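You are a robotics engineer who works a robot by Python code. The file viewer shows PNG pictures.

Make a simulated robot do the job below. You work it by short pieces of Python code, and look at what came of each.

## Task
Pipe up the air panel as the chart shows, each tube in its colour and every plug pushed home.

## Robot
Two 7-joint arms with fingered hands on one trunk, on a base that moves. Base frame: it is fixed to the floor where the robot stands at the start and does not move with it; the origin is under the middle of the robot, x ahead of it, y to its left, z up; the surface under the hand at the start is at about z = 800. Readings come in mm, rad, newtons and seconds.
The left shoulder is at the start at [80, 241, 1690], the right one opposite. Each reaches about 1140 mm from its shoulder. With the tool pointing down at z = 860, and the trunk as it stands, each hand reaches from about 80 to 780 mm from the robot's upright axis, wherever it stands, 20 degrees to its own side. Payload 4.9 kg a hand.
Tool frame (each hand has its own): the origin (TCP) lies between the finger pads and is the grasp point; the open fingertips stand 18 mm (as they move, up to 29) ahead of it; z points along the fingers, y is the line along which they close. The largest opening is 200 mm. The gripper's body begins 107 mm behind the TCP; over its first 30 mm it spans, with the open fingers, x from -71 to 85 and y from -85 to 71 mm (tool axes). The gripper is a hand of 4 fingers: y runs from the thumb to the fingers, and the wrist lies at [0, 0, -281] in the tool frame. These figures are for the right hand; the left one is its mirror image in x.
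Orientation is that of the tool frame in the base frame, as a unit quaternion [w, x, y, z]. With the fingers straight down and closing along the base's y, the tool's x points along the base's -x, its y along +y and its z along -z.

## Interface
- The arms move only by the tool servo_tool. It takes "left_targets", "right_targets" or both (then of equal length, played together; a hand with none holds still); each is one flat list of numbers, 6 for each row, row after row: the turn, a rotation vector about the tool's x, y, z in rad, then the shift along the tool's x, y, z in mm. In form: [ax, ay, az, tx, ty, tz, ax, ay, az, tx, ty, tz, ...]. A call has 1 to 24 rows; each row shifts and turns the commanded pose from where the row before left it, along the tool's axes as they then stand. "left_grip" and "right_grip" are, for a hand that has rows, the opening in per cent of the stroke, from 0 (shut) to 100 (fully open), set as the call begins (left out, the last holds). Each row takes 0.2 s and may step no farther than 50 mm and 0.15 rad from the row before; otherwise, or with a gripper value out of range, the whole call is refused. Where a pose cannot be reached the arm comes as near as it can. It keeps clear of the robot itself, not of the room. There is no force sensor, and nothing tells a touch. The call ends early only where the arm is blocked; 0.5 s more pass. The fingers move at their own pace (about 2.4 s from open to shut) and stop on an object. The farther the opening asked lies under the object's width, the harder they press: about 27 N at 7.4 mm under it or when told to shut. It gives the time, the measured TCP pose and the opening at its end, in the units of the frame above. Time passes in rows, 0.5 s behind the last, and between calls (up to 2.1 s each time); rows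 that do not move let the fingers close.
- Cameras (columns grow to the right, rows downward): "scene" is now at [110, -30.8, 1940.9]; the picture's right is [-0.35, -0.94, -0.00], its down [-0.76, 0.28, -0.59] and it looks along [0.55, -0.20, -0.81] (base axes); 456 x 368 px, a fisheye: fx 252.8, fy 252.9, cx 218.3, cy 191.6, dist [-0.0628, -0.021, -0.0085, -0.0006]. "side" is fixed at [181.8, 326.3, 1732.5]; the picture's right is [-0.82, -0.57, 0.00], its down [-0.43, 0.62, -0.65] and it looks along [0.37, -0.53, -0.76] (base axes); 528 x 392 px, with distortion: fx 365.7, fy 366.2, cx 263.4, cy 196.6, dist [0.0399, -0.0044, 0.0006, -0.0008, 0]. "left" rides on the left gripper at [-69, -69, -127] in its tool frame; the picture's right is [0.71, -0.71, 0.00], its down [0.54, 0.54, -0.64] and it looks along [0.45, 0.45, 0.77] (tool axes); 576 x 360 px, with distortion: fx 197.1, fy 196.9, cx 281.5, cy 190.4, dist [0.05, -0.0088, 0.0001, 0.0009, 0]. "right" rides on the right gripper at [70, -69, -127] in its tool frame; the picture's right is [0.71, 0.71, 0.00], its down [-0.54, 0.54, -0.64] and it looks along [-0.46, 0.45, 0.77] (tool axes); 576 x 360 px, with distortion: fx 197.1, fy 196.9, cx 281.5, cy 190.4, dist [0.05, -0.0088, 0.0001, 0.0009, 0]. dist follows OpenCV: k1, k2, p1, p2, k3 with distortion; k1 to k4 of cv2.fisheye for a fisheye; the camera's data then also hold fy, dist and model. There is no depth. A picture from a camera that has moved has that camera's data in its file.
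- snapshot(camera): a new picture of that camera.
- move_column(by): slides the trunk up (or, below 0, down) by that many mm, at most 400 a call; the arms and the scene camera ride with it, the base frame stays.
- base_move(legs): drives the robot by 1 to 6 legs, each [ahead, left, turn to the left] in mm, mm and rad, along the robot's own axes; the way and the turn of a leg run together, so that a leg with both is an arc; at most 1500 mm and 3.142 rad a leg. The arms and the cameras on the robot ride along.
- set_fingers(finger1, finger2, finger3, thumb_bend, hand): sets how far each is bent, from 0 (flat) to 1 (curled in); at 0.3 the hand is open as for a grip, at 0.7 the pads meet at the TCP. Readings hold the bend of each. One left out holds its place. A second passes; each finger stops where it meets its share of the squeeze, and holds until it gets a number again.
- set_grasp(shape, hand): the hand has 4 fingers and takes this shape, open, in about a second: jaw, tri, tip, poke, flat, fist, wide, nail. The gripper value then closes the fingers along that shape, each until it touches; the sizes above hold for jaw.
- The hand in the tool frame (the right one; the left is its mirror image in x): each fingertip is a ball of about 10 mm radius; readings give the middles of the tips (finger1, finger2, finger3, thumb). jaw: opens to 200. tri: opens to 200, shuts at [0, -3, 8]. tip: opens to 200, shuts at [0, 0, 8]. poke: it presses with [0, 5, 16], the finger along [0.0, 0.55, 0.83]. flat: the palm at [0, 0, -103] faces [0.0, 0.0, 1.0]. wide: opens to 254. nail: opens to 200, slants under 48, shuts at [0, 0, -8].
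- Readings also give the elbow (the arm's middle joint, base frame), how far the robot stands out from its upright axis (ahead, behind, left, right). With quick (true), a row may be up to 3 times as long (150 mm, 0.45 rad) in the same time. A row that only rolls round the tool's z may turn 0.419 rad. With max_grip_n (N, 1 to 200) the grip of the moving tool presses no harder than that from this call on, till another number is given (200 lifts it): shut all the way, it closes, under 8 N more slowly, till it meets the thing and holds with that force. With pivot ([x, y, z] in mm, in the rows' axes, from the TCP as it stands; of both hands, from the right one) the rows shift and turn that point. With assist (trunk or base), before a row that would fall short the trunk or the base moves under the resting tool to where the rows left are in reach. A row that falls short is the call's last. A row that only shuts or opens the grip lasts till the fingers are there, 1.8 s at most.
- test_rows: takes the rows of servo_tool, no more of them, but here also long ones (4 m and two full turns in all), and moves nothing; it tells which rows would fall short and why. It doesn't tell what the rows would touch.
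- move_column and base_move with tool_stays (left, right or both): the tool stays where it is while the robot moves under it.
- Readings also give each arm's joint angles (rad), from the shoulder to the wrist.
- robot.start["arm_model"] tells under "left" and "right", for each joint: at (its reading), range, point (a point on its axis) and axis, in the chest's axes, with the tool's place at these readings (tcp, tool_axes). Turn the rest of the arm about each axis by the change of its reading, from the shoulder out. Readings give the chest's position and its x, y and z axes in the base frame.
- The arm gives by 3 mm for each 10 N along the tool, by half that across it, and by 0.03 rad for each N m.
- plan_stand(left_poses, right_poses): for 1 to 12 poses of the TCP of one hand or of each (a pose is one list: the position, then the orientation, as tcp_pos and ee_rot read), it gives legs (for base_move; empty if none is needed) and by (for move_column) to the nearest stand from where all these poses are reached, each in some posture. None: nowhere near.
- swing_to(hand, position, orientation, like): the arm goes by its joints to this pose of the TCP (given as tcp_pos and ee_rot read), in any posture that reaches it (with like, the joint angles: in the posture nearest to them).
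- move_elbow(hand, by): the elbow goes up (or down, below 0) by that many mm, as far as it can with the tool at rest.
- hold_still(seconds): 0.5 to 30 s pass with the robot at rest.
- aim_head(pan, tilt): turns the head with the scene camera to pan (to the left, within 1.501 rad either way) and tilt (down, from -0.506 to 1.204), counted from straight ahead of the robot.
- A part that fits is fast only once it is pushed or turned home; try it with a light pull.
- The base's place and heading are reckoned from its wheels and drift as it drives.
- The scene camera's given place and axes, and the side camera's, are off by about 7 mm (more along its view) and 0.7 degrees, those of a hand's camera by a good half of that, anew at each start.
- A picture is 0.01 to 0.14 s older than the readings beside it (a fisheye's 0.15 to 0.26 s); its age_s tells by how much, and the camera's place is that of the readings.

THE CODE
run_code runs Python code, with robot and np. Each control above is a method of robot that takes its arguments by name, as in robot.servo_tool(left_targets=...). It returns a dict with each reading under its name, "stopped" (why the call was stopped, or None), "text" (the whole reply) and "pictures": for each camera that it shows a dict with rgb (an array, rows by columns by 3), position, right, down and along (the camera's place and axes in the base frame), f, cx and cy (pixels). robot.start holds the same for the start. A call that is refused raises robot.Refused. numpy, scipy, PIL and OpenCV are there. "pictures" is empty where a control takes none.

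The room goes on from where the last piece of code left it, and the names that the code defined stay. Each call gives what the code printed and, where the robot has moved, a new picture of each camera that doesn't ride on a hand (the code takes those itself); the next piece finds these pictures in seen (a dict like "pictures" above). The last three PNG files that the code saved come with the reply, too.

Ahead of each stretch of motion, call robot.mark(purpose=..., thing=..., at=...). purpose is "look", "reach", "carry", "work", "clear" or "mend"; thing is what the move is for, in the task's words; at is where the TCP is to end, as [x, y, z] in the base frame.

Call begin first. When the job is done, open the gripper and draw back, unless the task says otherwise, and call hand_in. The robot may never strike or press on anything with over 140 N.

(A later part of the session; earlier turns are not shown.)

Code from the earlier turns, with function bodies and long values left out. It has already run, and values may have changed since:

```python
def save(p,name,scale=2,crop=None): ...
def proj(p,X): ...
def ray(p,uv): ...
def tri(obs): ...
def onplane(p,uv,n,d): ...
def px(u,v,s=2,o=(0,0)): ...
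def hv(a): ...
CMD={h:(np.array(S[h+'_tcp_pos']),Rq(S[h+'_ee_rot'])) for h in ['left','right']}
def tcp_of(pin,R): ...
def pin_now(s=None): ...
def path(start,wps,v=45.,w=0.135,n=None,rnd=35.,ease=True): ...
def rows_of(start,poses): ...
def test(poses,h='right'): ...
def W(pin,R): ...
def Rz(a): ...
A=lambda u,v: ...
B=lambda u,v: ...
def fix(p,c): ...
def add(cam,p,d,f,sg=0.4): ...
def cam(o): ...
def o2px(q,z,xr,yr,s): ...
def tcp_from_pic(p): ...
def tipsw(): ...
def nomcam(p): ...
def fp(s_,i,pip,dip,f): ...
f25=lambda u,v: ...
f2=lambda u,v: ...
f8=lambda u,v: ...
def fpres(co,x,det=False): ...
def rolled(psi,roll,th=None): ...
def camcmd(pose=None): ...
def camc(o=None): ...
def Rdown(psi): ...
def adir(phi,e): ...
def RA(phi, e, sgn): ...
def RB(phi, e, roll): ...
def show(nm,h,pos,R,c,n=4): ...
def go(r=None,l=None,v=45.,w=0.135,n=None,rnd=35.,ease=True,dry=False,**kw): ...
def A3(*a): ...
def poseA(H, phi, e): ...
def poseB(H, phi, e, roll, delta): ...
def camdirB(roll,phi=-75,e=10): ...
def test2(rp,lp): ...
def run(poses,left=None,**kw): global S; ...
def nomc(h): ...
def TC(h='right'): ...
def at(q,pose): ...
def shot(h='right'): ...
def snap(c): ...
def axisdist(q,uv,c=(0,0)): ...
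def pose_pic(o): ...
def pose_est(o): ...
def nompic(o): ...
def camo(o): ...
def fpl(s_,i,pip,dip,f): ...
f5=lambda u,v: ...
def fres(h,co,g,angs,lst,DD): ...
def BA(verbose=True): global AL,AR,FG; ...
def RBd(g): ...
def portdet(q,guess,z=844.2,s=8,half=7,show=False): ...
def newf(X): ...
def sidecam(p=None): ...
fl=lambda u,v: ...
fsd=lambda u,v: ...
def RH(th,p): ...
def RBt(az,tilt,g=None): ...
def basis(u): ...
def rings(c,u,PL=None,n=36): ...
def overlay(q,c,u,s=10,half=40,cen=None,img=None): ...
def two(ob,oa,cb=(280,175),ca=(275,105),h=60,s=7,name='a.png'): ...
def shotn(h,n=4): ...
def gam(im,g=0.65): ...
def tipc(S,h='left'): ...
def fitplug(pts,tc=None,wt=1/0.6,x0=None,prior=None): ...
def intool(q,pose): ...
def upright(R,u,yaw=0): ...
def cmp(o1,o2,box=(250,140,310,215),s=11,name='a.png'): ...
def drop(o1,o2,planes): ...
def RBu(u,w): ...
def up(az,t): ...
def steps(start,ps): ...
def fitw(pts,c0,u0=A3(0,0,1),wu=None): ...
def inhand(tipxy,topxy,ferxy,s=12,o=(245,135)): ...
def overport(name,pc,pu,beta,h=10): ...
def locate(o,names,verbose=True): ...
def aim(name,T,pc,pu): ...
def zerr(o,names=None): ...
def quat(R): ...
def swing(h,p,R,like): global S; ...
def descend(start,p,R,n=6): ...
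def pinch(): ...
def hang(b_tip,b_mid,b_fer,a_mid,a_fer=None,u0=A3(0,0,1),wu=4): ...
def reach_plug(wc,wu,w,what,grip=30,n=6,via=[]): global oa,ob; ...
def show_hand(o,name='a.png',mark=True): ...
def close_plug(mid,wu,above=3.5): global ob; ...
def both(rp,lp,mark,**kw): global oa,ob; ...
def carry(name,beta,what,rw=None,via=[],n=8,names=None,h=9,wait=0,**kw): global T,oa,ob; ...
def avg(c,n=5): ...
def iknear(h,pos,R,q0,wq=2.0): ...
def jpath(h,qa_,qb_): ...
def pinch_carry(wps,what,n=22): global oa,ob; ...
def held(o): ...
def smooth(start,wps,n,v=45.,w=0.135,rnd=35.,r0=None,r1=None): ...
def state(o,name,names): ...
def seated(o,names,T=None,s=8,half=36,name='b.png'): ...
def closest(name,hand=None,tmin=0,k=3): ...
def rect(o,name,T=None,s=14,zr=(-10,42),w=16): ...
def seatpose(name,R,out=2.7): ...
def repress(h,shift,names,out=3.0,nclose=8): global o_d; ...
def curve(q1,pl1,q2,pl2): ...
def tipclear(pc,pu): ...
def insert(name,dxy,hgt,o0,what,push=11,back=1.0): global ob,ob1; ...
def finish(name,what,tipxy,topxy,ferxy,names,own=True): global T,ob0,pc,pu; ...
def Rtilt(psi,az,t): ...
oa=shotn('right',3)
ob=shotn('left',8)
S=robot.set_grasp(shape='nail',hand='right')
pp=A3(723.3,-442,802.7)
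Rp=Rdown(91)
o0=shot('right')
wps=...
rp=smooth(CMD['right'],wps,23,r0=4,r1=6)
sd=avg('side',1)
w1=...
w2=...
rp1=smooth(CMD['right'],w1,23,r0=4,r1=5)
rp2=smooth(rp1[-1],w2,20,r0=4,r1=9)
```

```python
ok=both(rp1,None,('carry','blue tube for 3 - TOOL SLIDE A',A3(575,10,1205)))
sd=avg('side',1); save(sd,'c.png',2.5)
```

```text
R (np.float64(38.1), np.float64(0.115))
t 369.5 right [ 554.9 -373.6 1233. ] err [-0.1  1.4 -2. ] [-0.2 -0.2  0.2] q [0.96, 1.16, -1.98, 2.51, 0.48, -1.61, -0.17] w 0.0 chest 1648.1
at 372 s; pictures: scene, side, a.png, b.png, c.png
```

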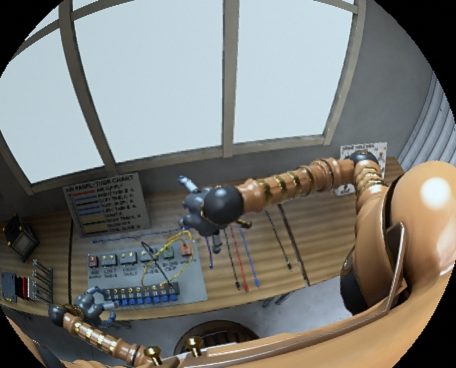

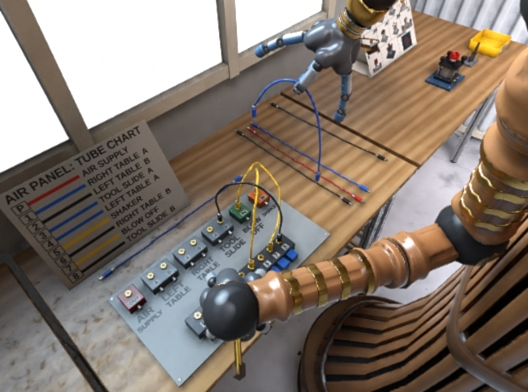

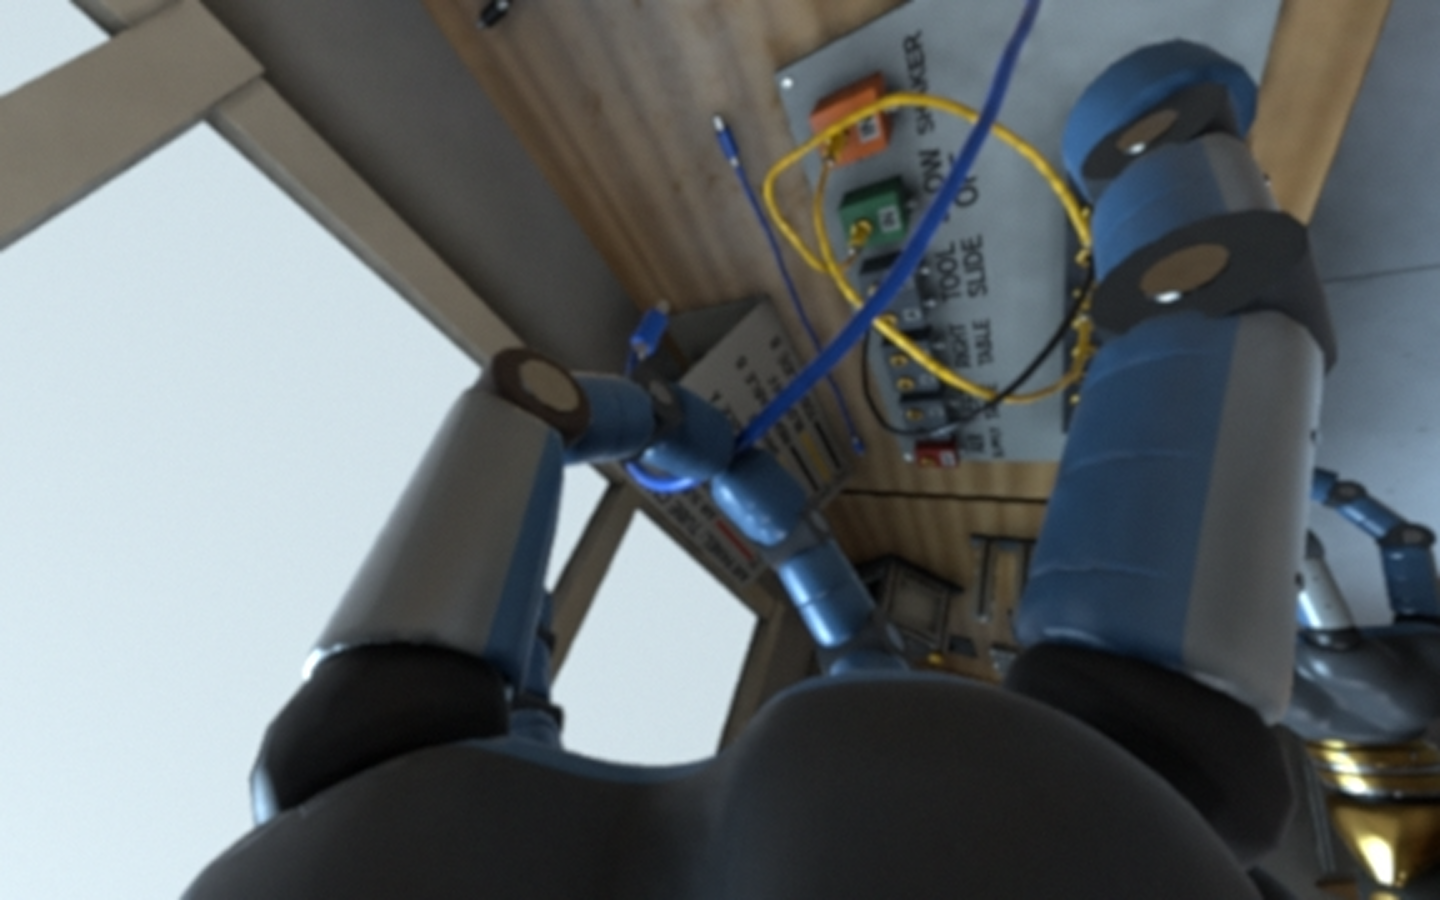

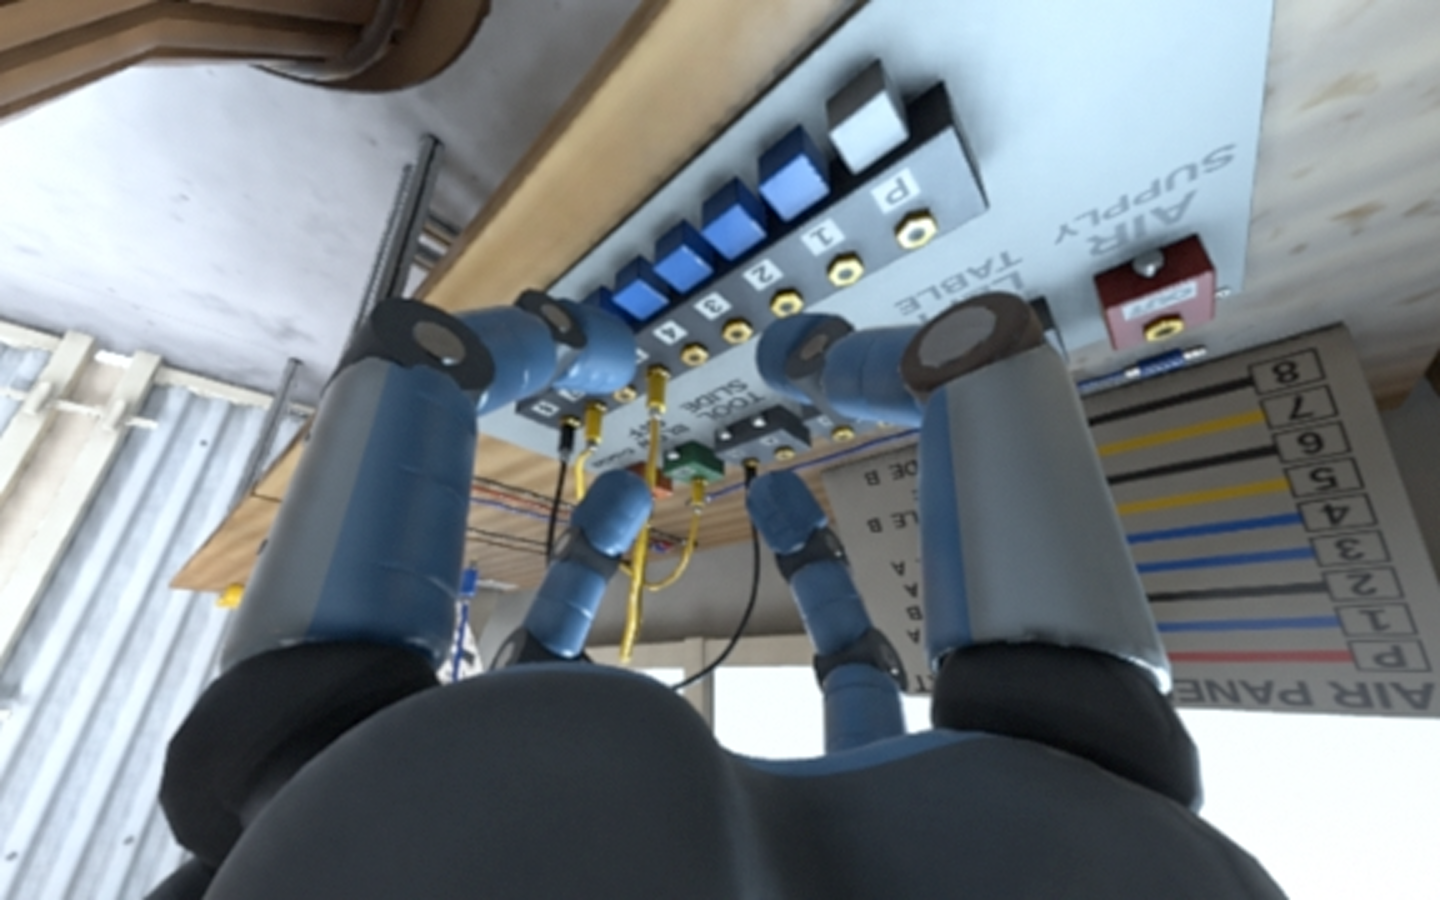

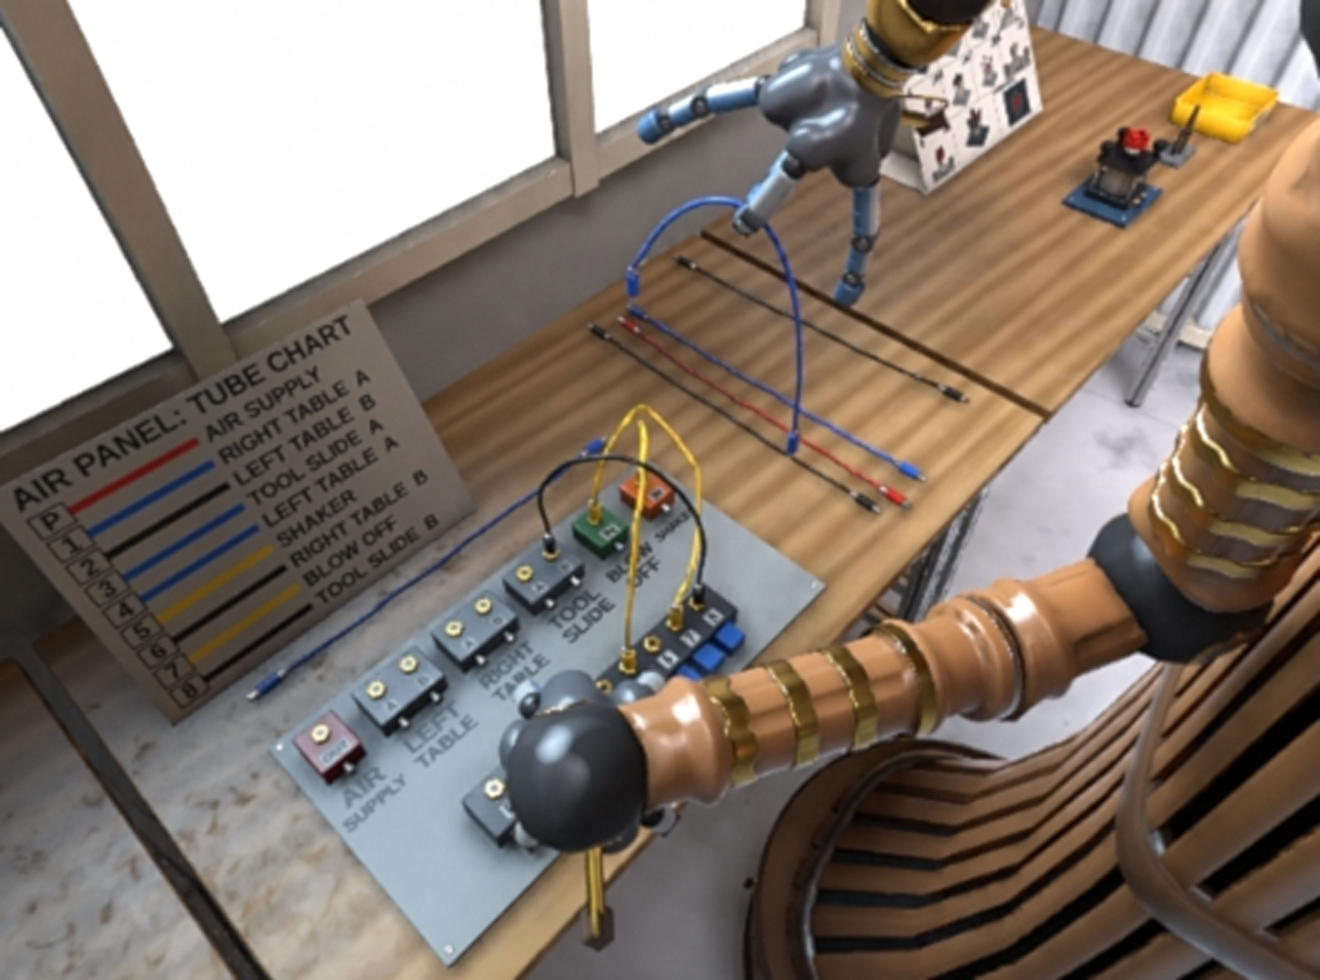

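```python
qa=camo(oa); qb=camo(ob); qs=sidecam(sd)
Xn,e=tri([(qs,f25(793,443)),(qb,f25(468,587))]); print('near',Xn.round(),e,(Xn-CMD['right'][0]).round())
Xf,e=tri([(qs,f25(632,285)),(qa,f25(650,332))]); print('far',Xf.round(),e,(Xf-CMD['right'][0]).round())
import inspect
def curve2(q1,pl1,q2,pl2,t0=60,t1=700):
    p2=np.array([f25(*p) for p in pl2]); s=np.linspace(0,len(p2)-1,400); p2=np.stack([np.interp(s,np.arange(len(p2)),p2[:,k]) for k in (0,1)],1)
    for p in pl1:
        d=ray(q1,f25(*p)); ts=np.arange(t0,t1,.5); Xs=q1['position']+ts[:,None]*d; uv=proj(q2,Xs); ok=np.isfinite(uv).all(1)&(Xs[:,2]>835)
        dd=np.linalg.norm(uv[ok][:,None]-p2[None],axis=2).min(1); i=dd.argmin(); print(p,Xs[ok][i].round(0),dd[i].round(1))
curve2(qa,[(866,360),(878,410),(915,432),(960,422),(1010,388),(1050,340),(1078,290)],qs,[(549,535),(541,500),(548,475),(575,459),(612,457),(650,467),(680,490),(698,520),(704,555),(699,585)])
```

```text
near [ 472. -372.  963.] [array([-0.2, -0.1]), array([-0.3, -0.1])] [ -83.    3. -272.]
far [ 687. -355. 1107.] [array([-0.3, -0.6]), array([ 0.9, -0.6])] [ 132.   20. -128.]
(866, 360) [ 633. -194.  995.] 0.1
(878, 410) [ 634. -153. 1017.] 0.0
(915, 432) [ 595. -158. 1051.] 0.1
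(960, 422) [ 558. -170. 1058.] 0.1
(1010, 388) [ 526. -183. 1044.] 0.2
(1050, 340) [ 504. -193. 1016.] 0.1
(1078, 290) [ 490. -199.  982.] 0.1
at 372 s; pictures: none, as the robot has not moved
```

```python
Rc=RH(190,-30)
w2=[(A3(518,-255,1262),Rc),(A3(518,-130,1262),Rc),(A3(560,-25,1225),Rc),(A3(590,-6,1184),Rc)]
rp2=smooth(CMD['right'],w2,20,r0=5,r1=10)
ok=both(rp2,None,('carry','blue tube for 3 - TOOL SLIDE A',w2[-1][0]))
sd=avg('side',1); save(sd,'c.png',2.5)
```

```text
R (np.float64(33.8), np.float64(0.0))
t 380.0 right [ 589.2   -5.6 1182.1] err [-0.8  0.4 -1.9] [-0.3 -0.2  0.1] q [-0.07, 1.17, -1.72, 1.76, 0.63, -1.59, 0.15] w 0.0 chest 1650.3
at 383 s; pictures: scene, side, a.png, b.png, c.png
```

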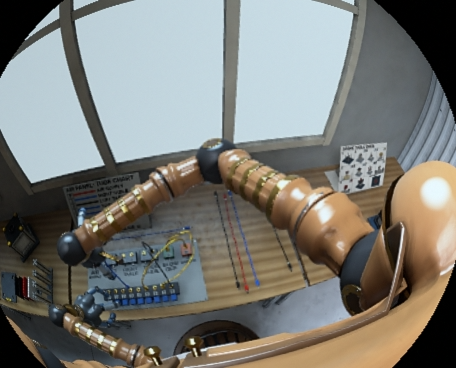

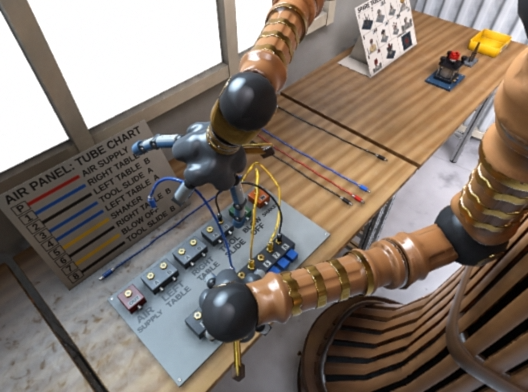

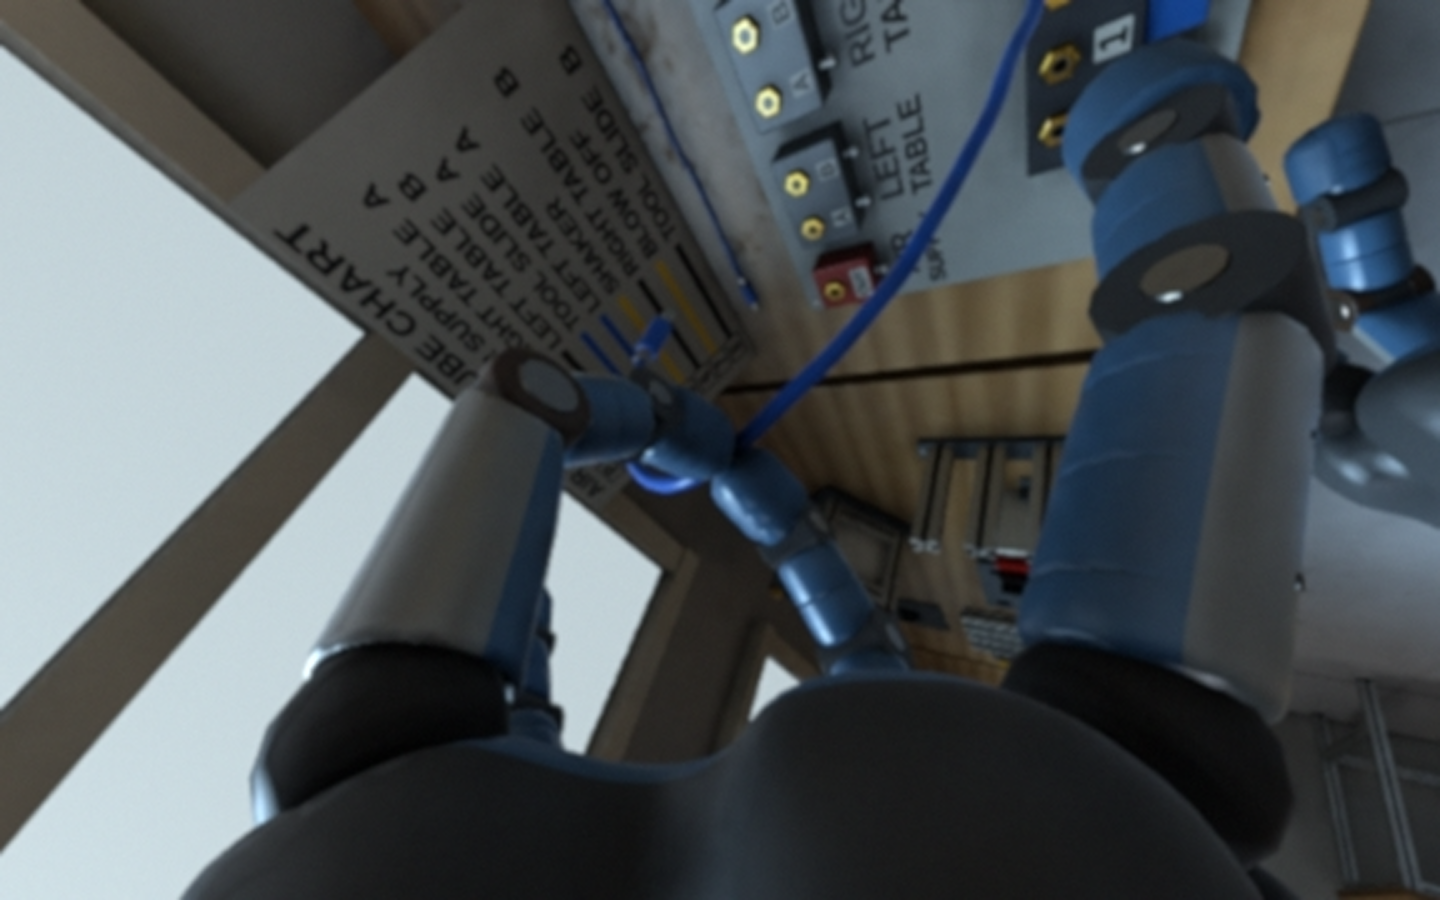

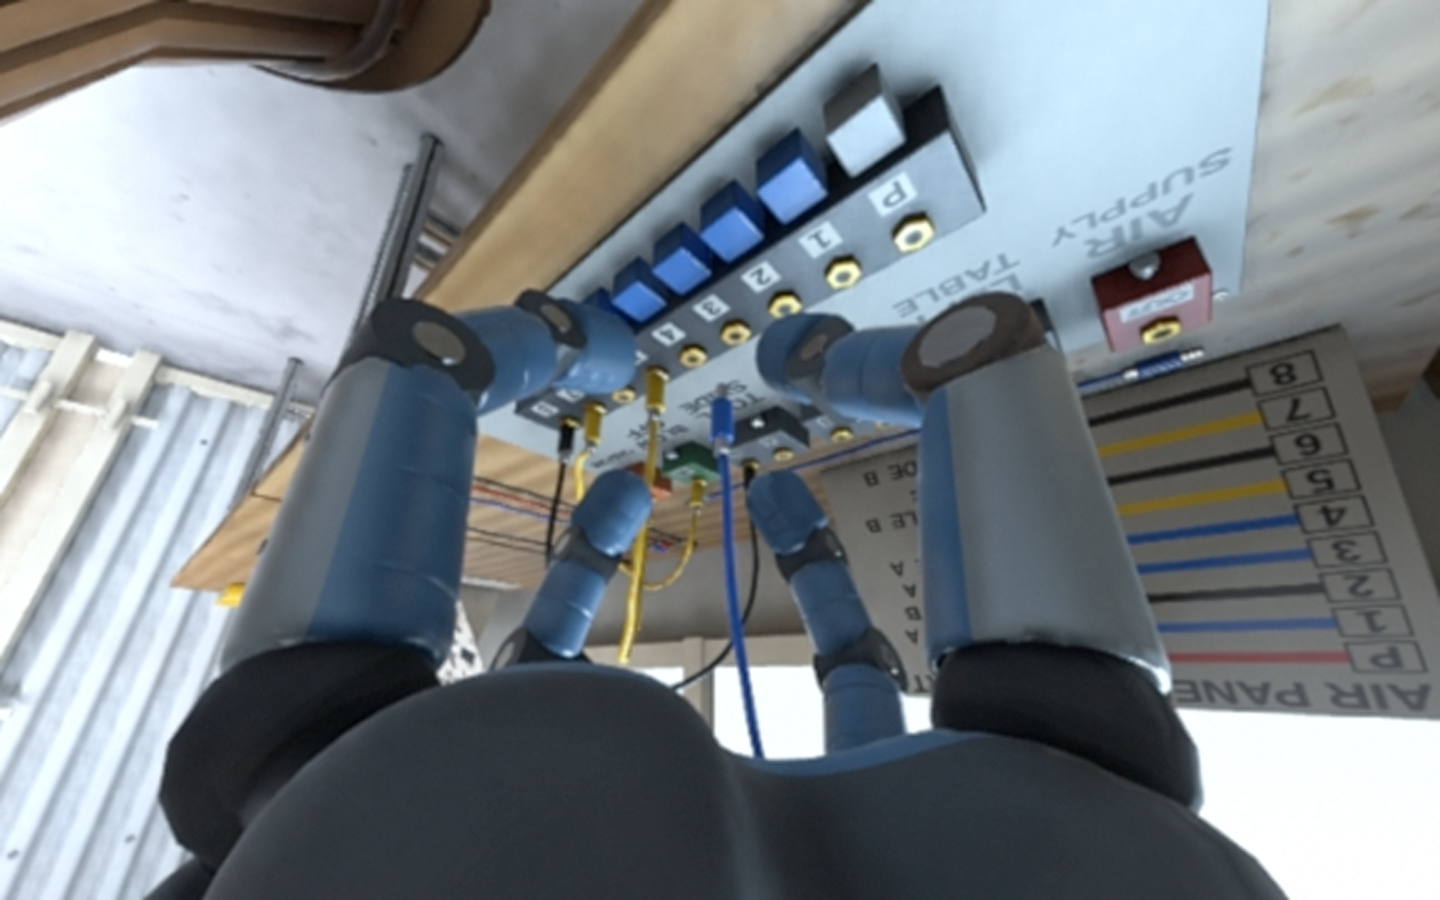

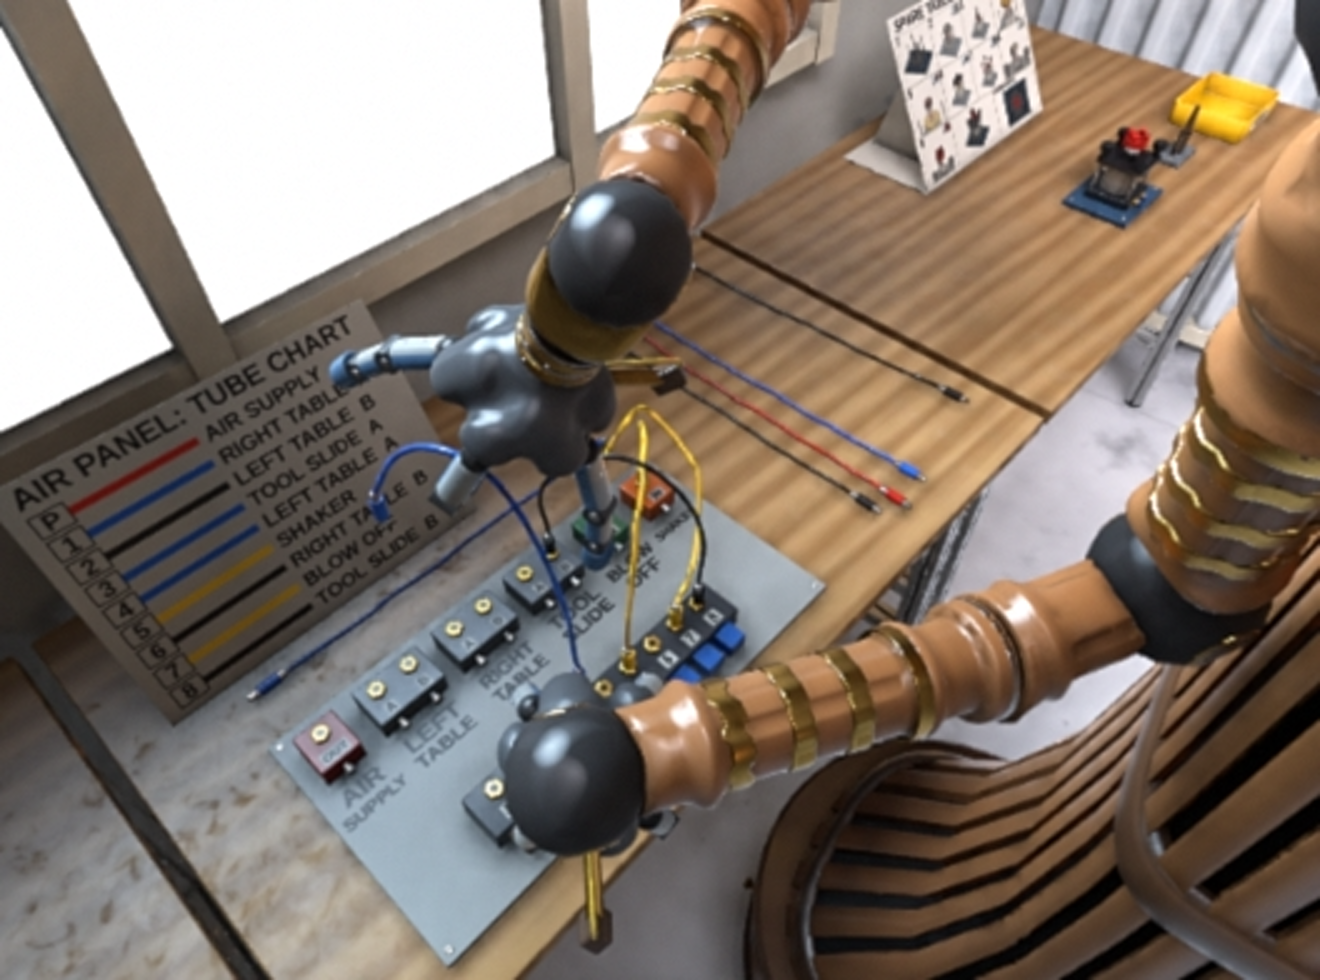

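```python
ob=shotn('left',3); qb=camo(ob); sd=avg('side',3); qs=sidecam(sd)
save(ob['p'],'a.png',12,(260,140,320,215)); save(sd,'b.png',12,(205,225,260,290))
curve2(qb,[(724,460),(726,500),(729,550),(735,610),(742,670)],qs,[(582,680),(578,665),(573,645),(566,615),(556,585),(545,560),(530,525),(510,495)])
wc,wu=fitw([(qb,-22.9,f25(723,386),.5),(qb,0,f25(722,420),.5),(qb,22,f25(724,456),.5)],A3(507,-3,910),wu=8)
print(onplane(qb,f25(722,420),A3(1,0,0),507))
```

```text
(724, 460) [507. -11. 933.] 0.0
(726, 500) [505.  -7. 960.] 0.1
(729, 550) [505.  -6. 989.] 0.0
(735, 610) [ 513.  -10. 1018.] 0.0
(742, 670) [ 517.   -9. 1047.] 0.1
c [492.3   4.8 918.7] u [-0.002  0.016  1.   ] tilt 0.9 az 99.0 res [-0.4 -0.2  0.8  0.3 -0.4 -0.2 -0.   0.1]
[507.         -12.67245197 905.69395258]
at 384 s; pictures: a.png, b.png
```

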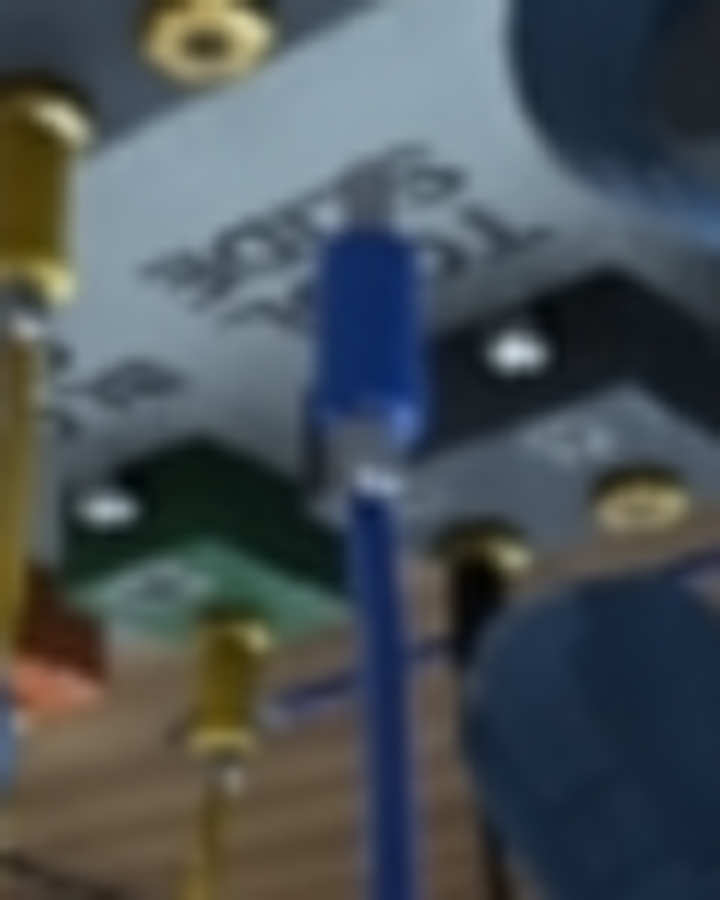

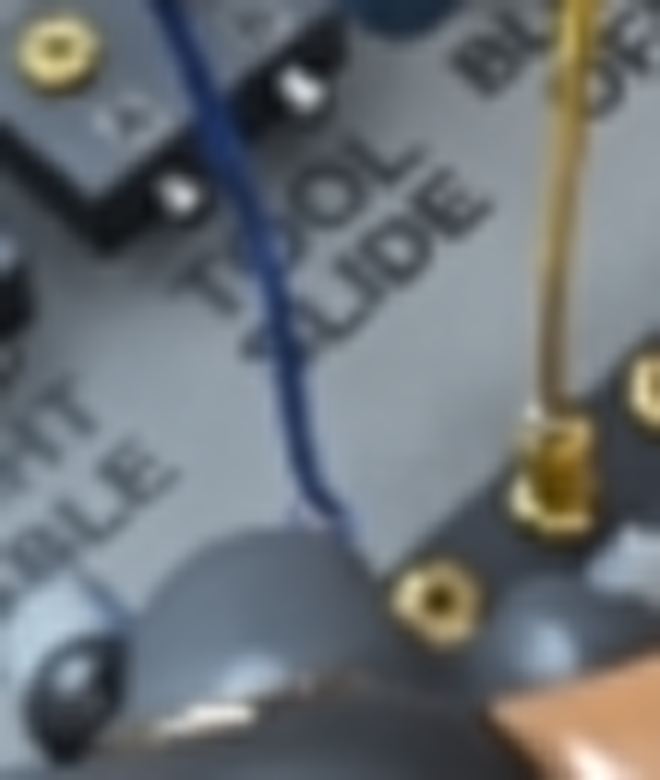

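```python
wc,wu=fitw([(qb,-22.9,px(370,178,12,(260,140)),.5),(qb,13,px(368,425,12,(260,140)),.5),(qb,22,px(370,485,12,(260,140)),.5),(qs,22,px(325,517,12,(205,225)),1.)],A3(507,-3,910),wu=30)
ok=reach_plug(wc,wu,up(135,29),'blue plug for port 3',grip=28,n=7)
save(dict(rgb=gam(ob['p']['rgb'],.8)),'b.png',2.5)
```

```text
c [507.9  -9.6 905.7] u [-0.009 -0.002  1.   ] tilt 0.5 az -169.0 res [-0.1 -0.1  0.1 -0.4 -0.3  0.4 -1.  -0.1 -0.3 -0.1]
in-hand tilt 28.7
(np.float64(22.8), np.float64(0.021))
every row is in reach
left fingertips at the last pose, as now bent (base frame): [[472.0, -12.0, 896.0], [506.0, -48.0, 924.0], [546.0, -8.0, 924.0], [512.0, 27.0, 897.0]]
t 386.3 left [507.   -6.8 916.8] err [1.9 0.1 0.1] [-0.  -0.2 -0.1] q [1.24, -0.44, -0.53, 1.89, 0.29, -1.49, -2.37] w 56.4 chest 1650.2
at 386 s; pictures: scene, side, a.png, b.png
```

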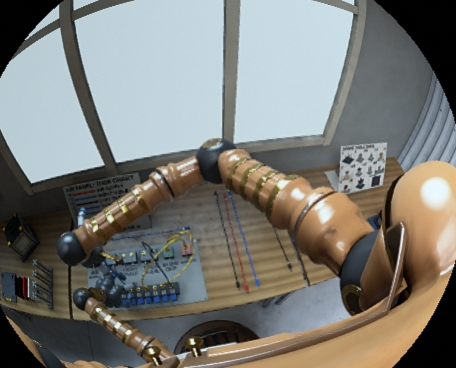

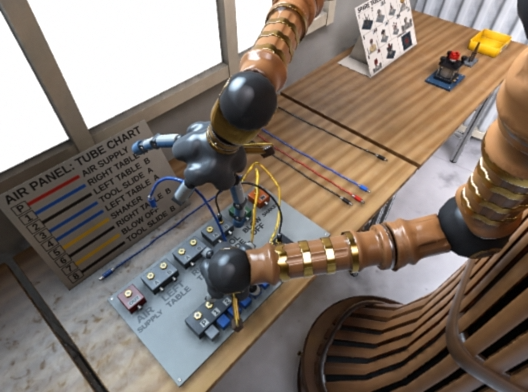

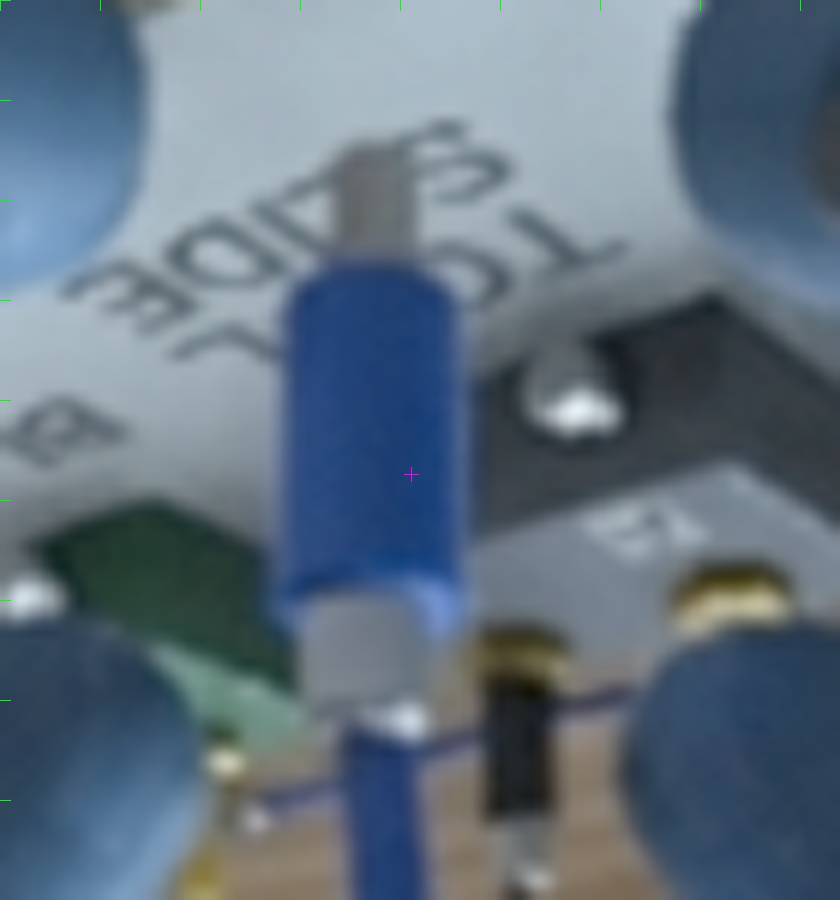

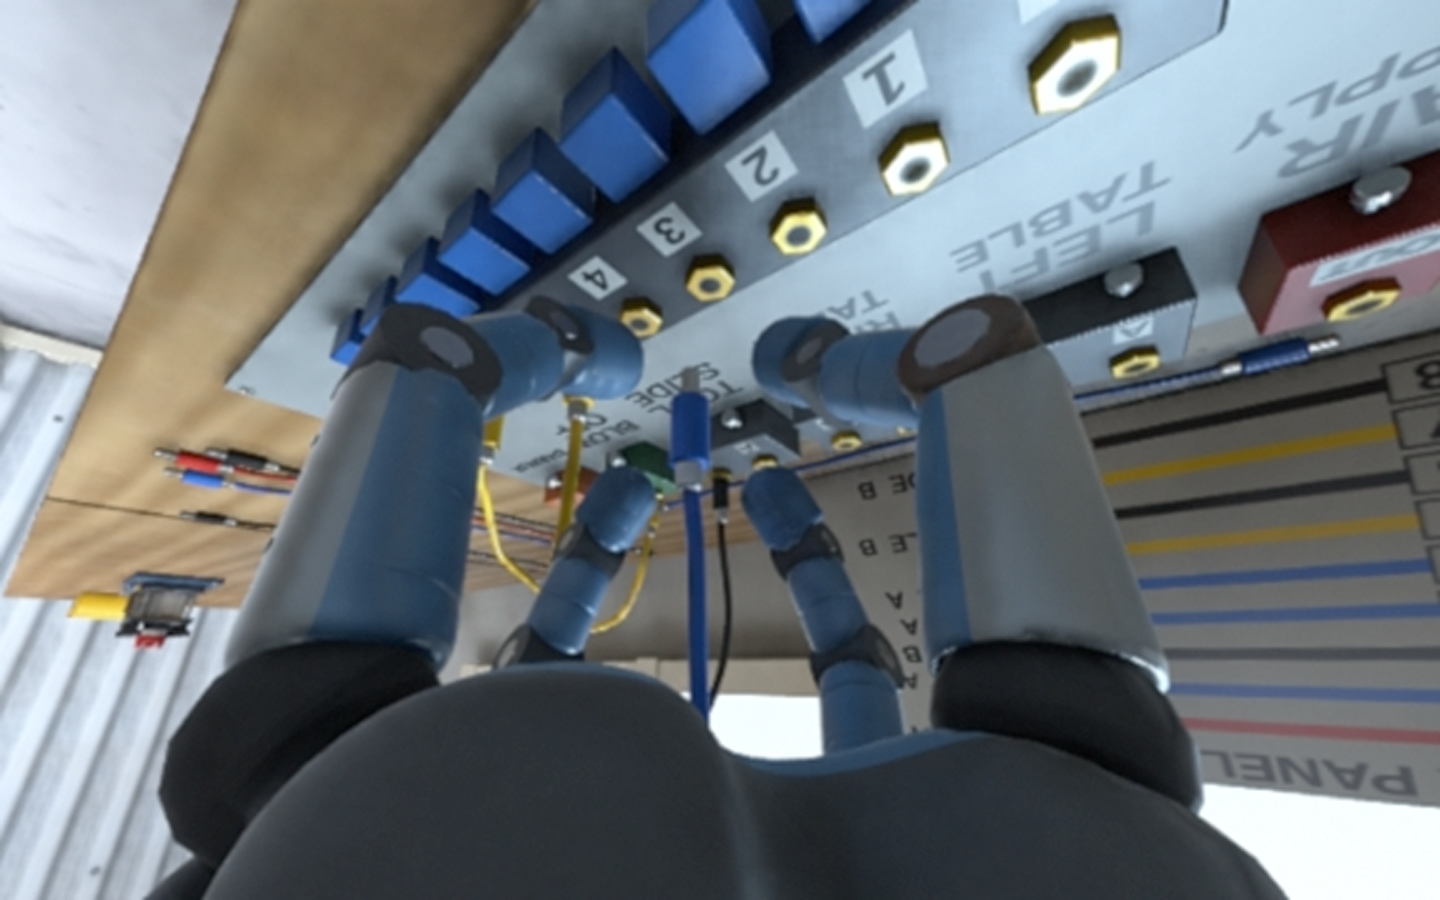

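```python
q2=camo(ob); o12=(245,135)
wc,wu=fitw([(qb,-22.9,px(370,178,12,(260,140)),.5),(qb,13,px(368,425,12,(260,140)),.5),(qb,22,px(370,485,12,(260,140)),.5),(qs,22,px(325,517,12,(205,225)),1.),
 (q2,-22.9,px(375,165,12,o12),.3),(q2,13,px(368,622,12,o12),.4),(q2,22,px(368,712,12,o12),.4)],wc,wu=30)
def close_at(wc,wu,above=3.5,n=9):
    global ob
    t0,R0=CMD['left']; tp,Rp_=pose_pic(ob) if False else pose_est(ob)
    d=wc+above*wu-(tp+8*Rp_[:,2]); print('shift',d.round(1))
    run(None,[(t0+d,R0)]*n,left_grip=0,max_grip_n=200); print(S['left_fingertips'])
    ob=shotn('left',4); show_hand(ob,mark=False)
close_at(wc,wu)
```

```text
c [505.9  -9.9 907.1] u [-0.004 -0.004  1.   ] tilt 0.3 az -132.0 res [-2.4  0.6 -2.1  0.7 -2.5  1.6 -0.4 -0.1  0.8  0.2  1.2 -3.9  0.9  2.3
 -0.1 -0.1]
shift [-2.8 -0.7  1.3]
t 388.6 left [503.9  -8.8 918.3] err [ 1.6 -1.2  0.3] [-0.  -0.2 -0.1] q [1.24, -0.45, -0.52, 1.9, 0.29, -1.5, -2.38] w 10.3 chest 1650.2
[[-14.8, -0.2, 8.1], [0.4, 14.0, 8.0], [13.4, -1.6, 8.3], [-0.2, -14.3, 6.4]]
at 389 s; pictures: scene, side, a.png
```

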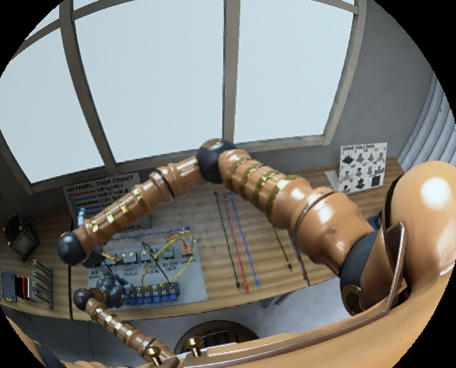

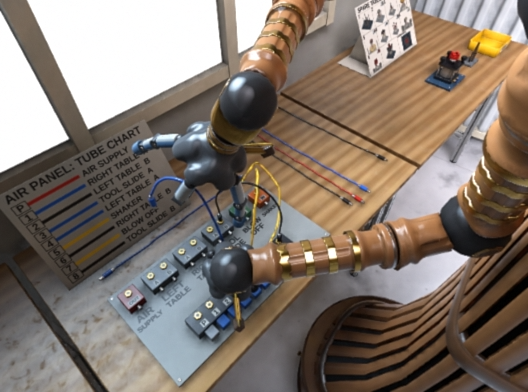

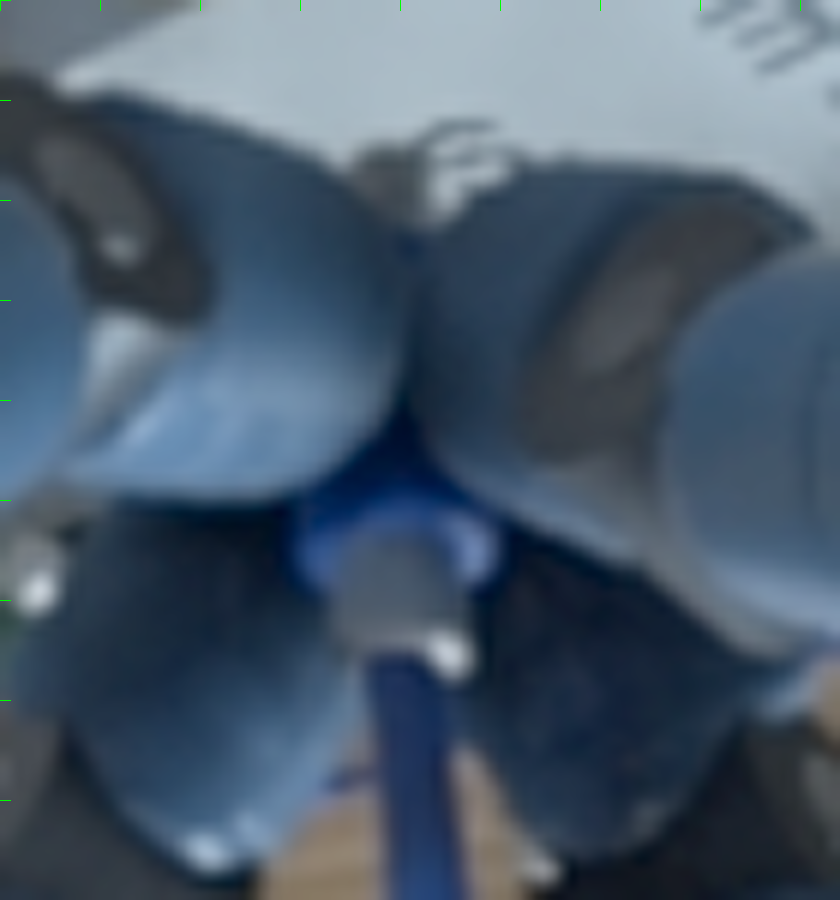

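```python
pc,pu=inhand((392,188),(398,555),(403,650)); tipclear(pc,pu); print(CMD['left'][1]@pu)
ti,Ri=overport('3',pc,pu,135,9); print(ti, CMD['left'][0])
ra=CMD['right'][0]+A3(3,0,-48)
ok=carry('3',135,'blue plug for port 3',rw=[(ra,CMD['right'][1])],n=6,names=['P','1','2','LA','SUP'])
```

```text
c [-2.2 -0.8 13.3] u [ 0.212  0.17  -0.962] tilt 15.8 tip [-7.3 -4.9 36.4] res [-0.   0.7  0.1  0.1  0.4 -1.  -0.5  0.5] sd [0.31 0.33 0.65 0.01 0.01]
tips above body end [15.4 21.1 21.  17.8] radius [13.4 13.7 14.4 14.5] gap to nut [ 6.  11.9 12.   8.8]
[-0.14412177  0.1808404   0.97289551]
[510.7513131   -3.8282237  892.60157372] [502.29158755  -7.60684113 917.97090081]
R (np.float64(14.6), np.float64(0.0))
L (np.float64(8.5), np.float64(0.055))
t 390.6 right [ 591.2   -5.8 1135.3] err [-1.8  0.2 -0.7] [-0.3 -0.2  0.1] q [-0.08, 1.12, -1.77, 1.7, 0.57, -1.52, 0.15] w 0.0 chest 1650.4
t 390.6 left [511.4  -4.8 892.1] err [ 0.6 -1.  -0.5] [-0.2  0.  -0.2] q [1.21, -0.42, -0.65, 1.85, 0.02, -1.43, -2.18] w 10.2 chest 1650.4
[[-14.8, -0.2, 8.1], [-0.1, 12.7, 8.2], [12.1, -1.7, 7.8], [-0.6, -13.0, 6.8]]
P [1.4 0.6] 45; 1 [1.2 0.2] 60; 2 [0.6 0.1] 110; LA [0.  0.9] 86; SUP [-0.2  0.6] 92; 
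corr [-0.97 -0.41 -0.37  0.01 -0.83 -0.48] true-cmd [-0.38 -0.77 -1.06] res [-0.9 -0.8  0.  -0.8  1.   0.4 -0.3  0.6  0.1  0.6]
at 393 s; pictures: scene, side, a.png, b.png, c.png
```

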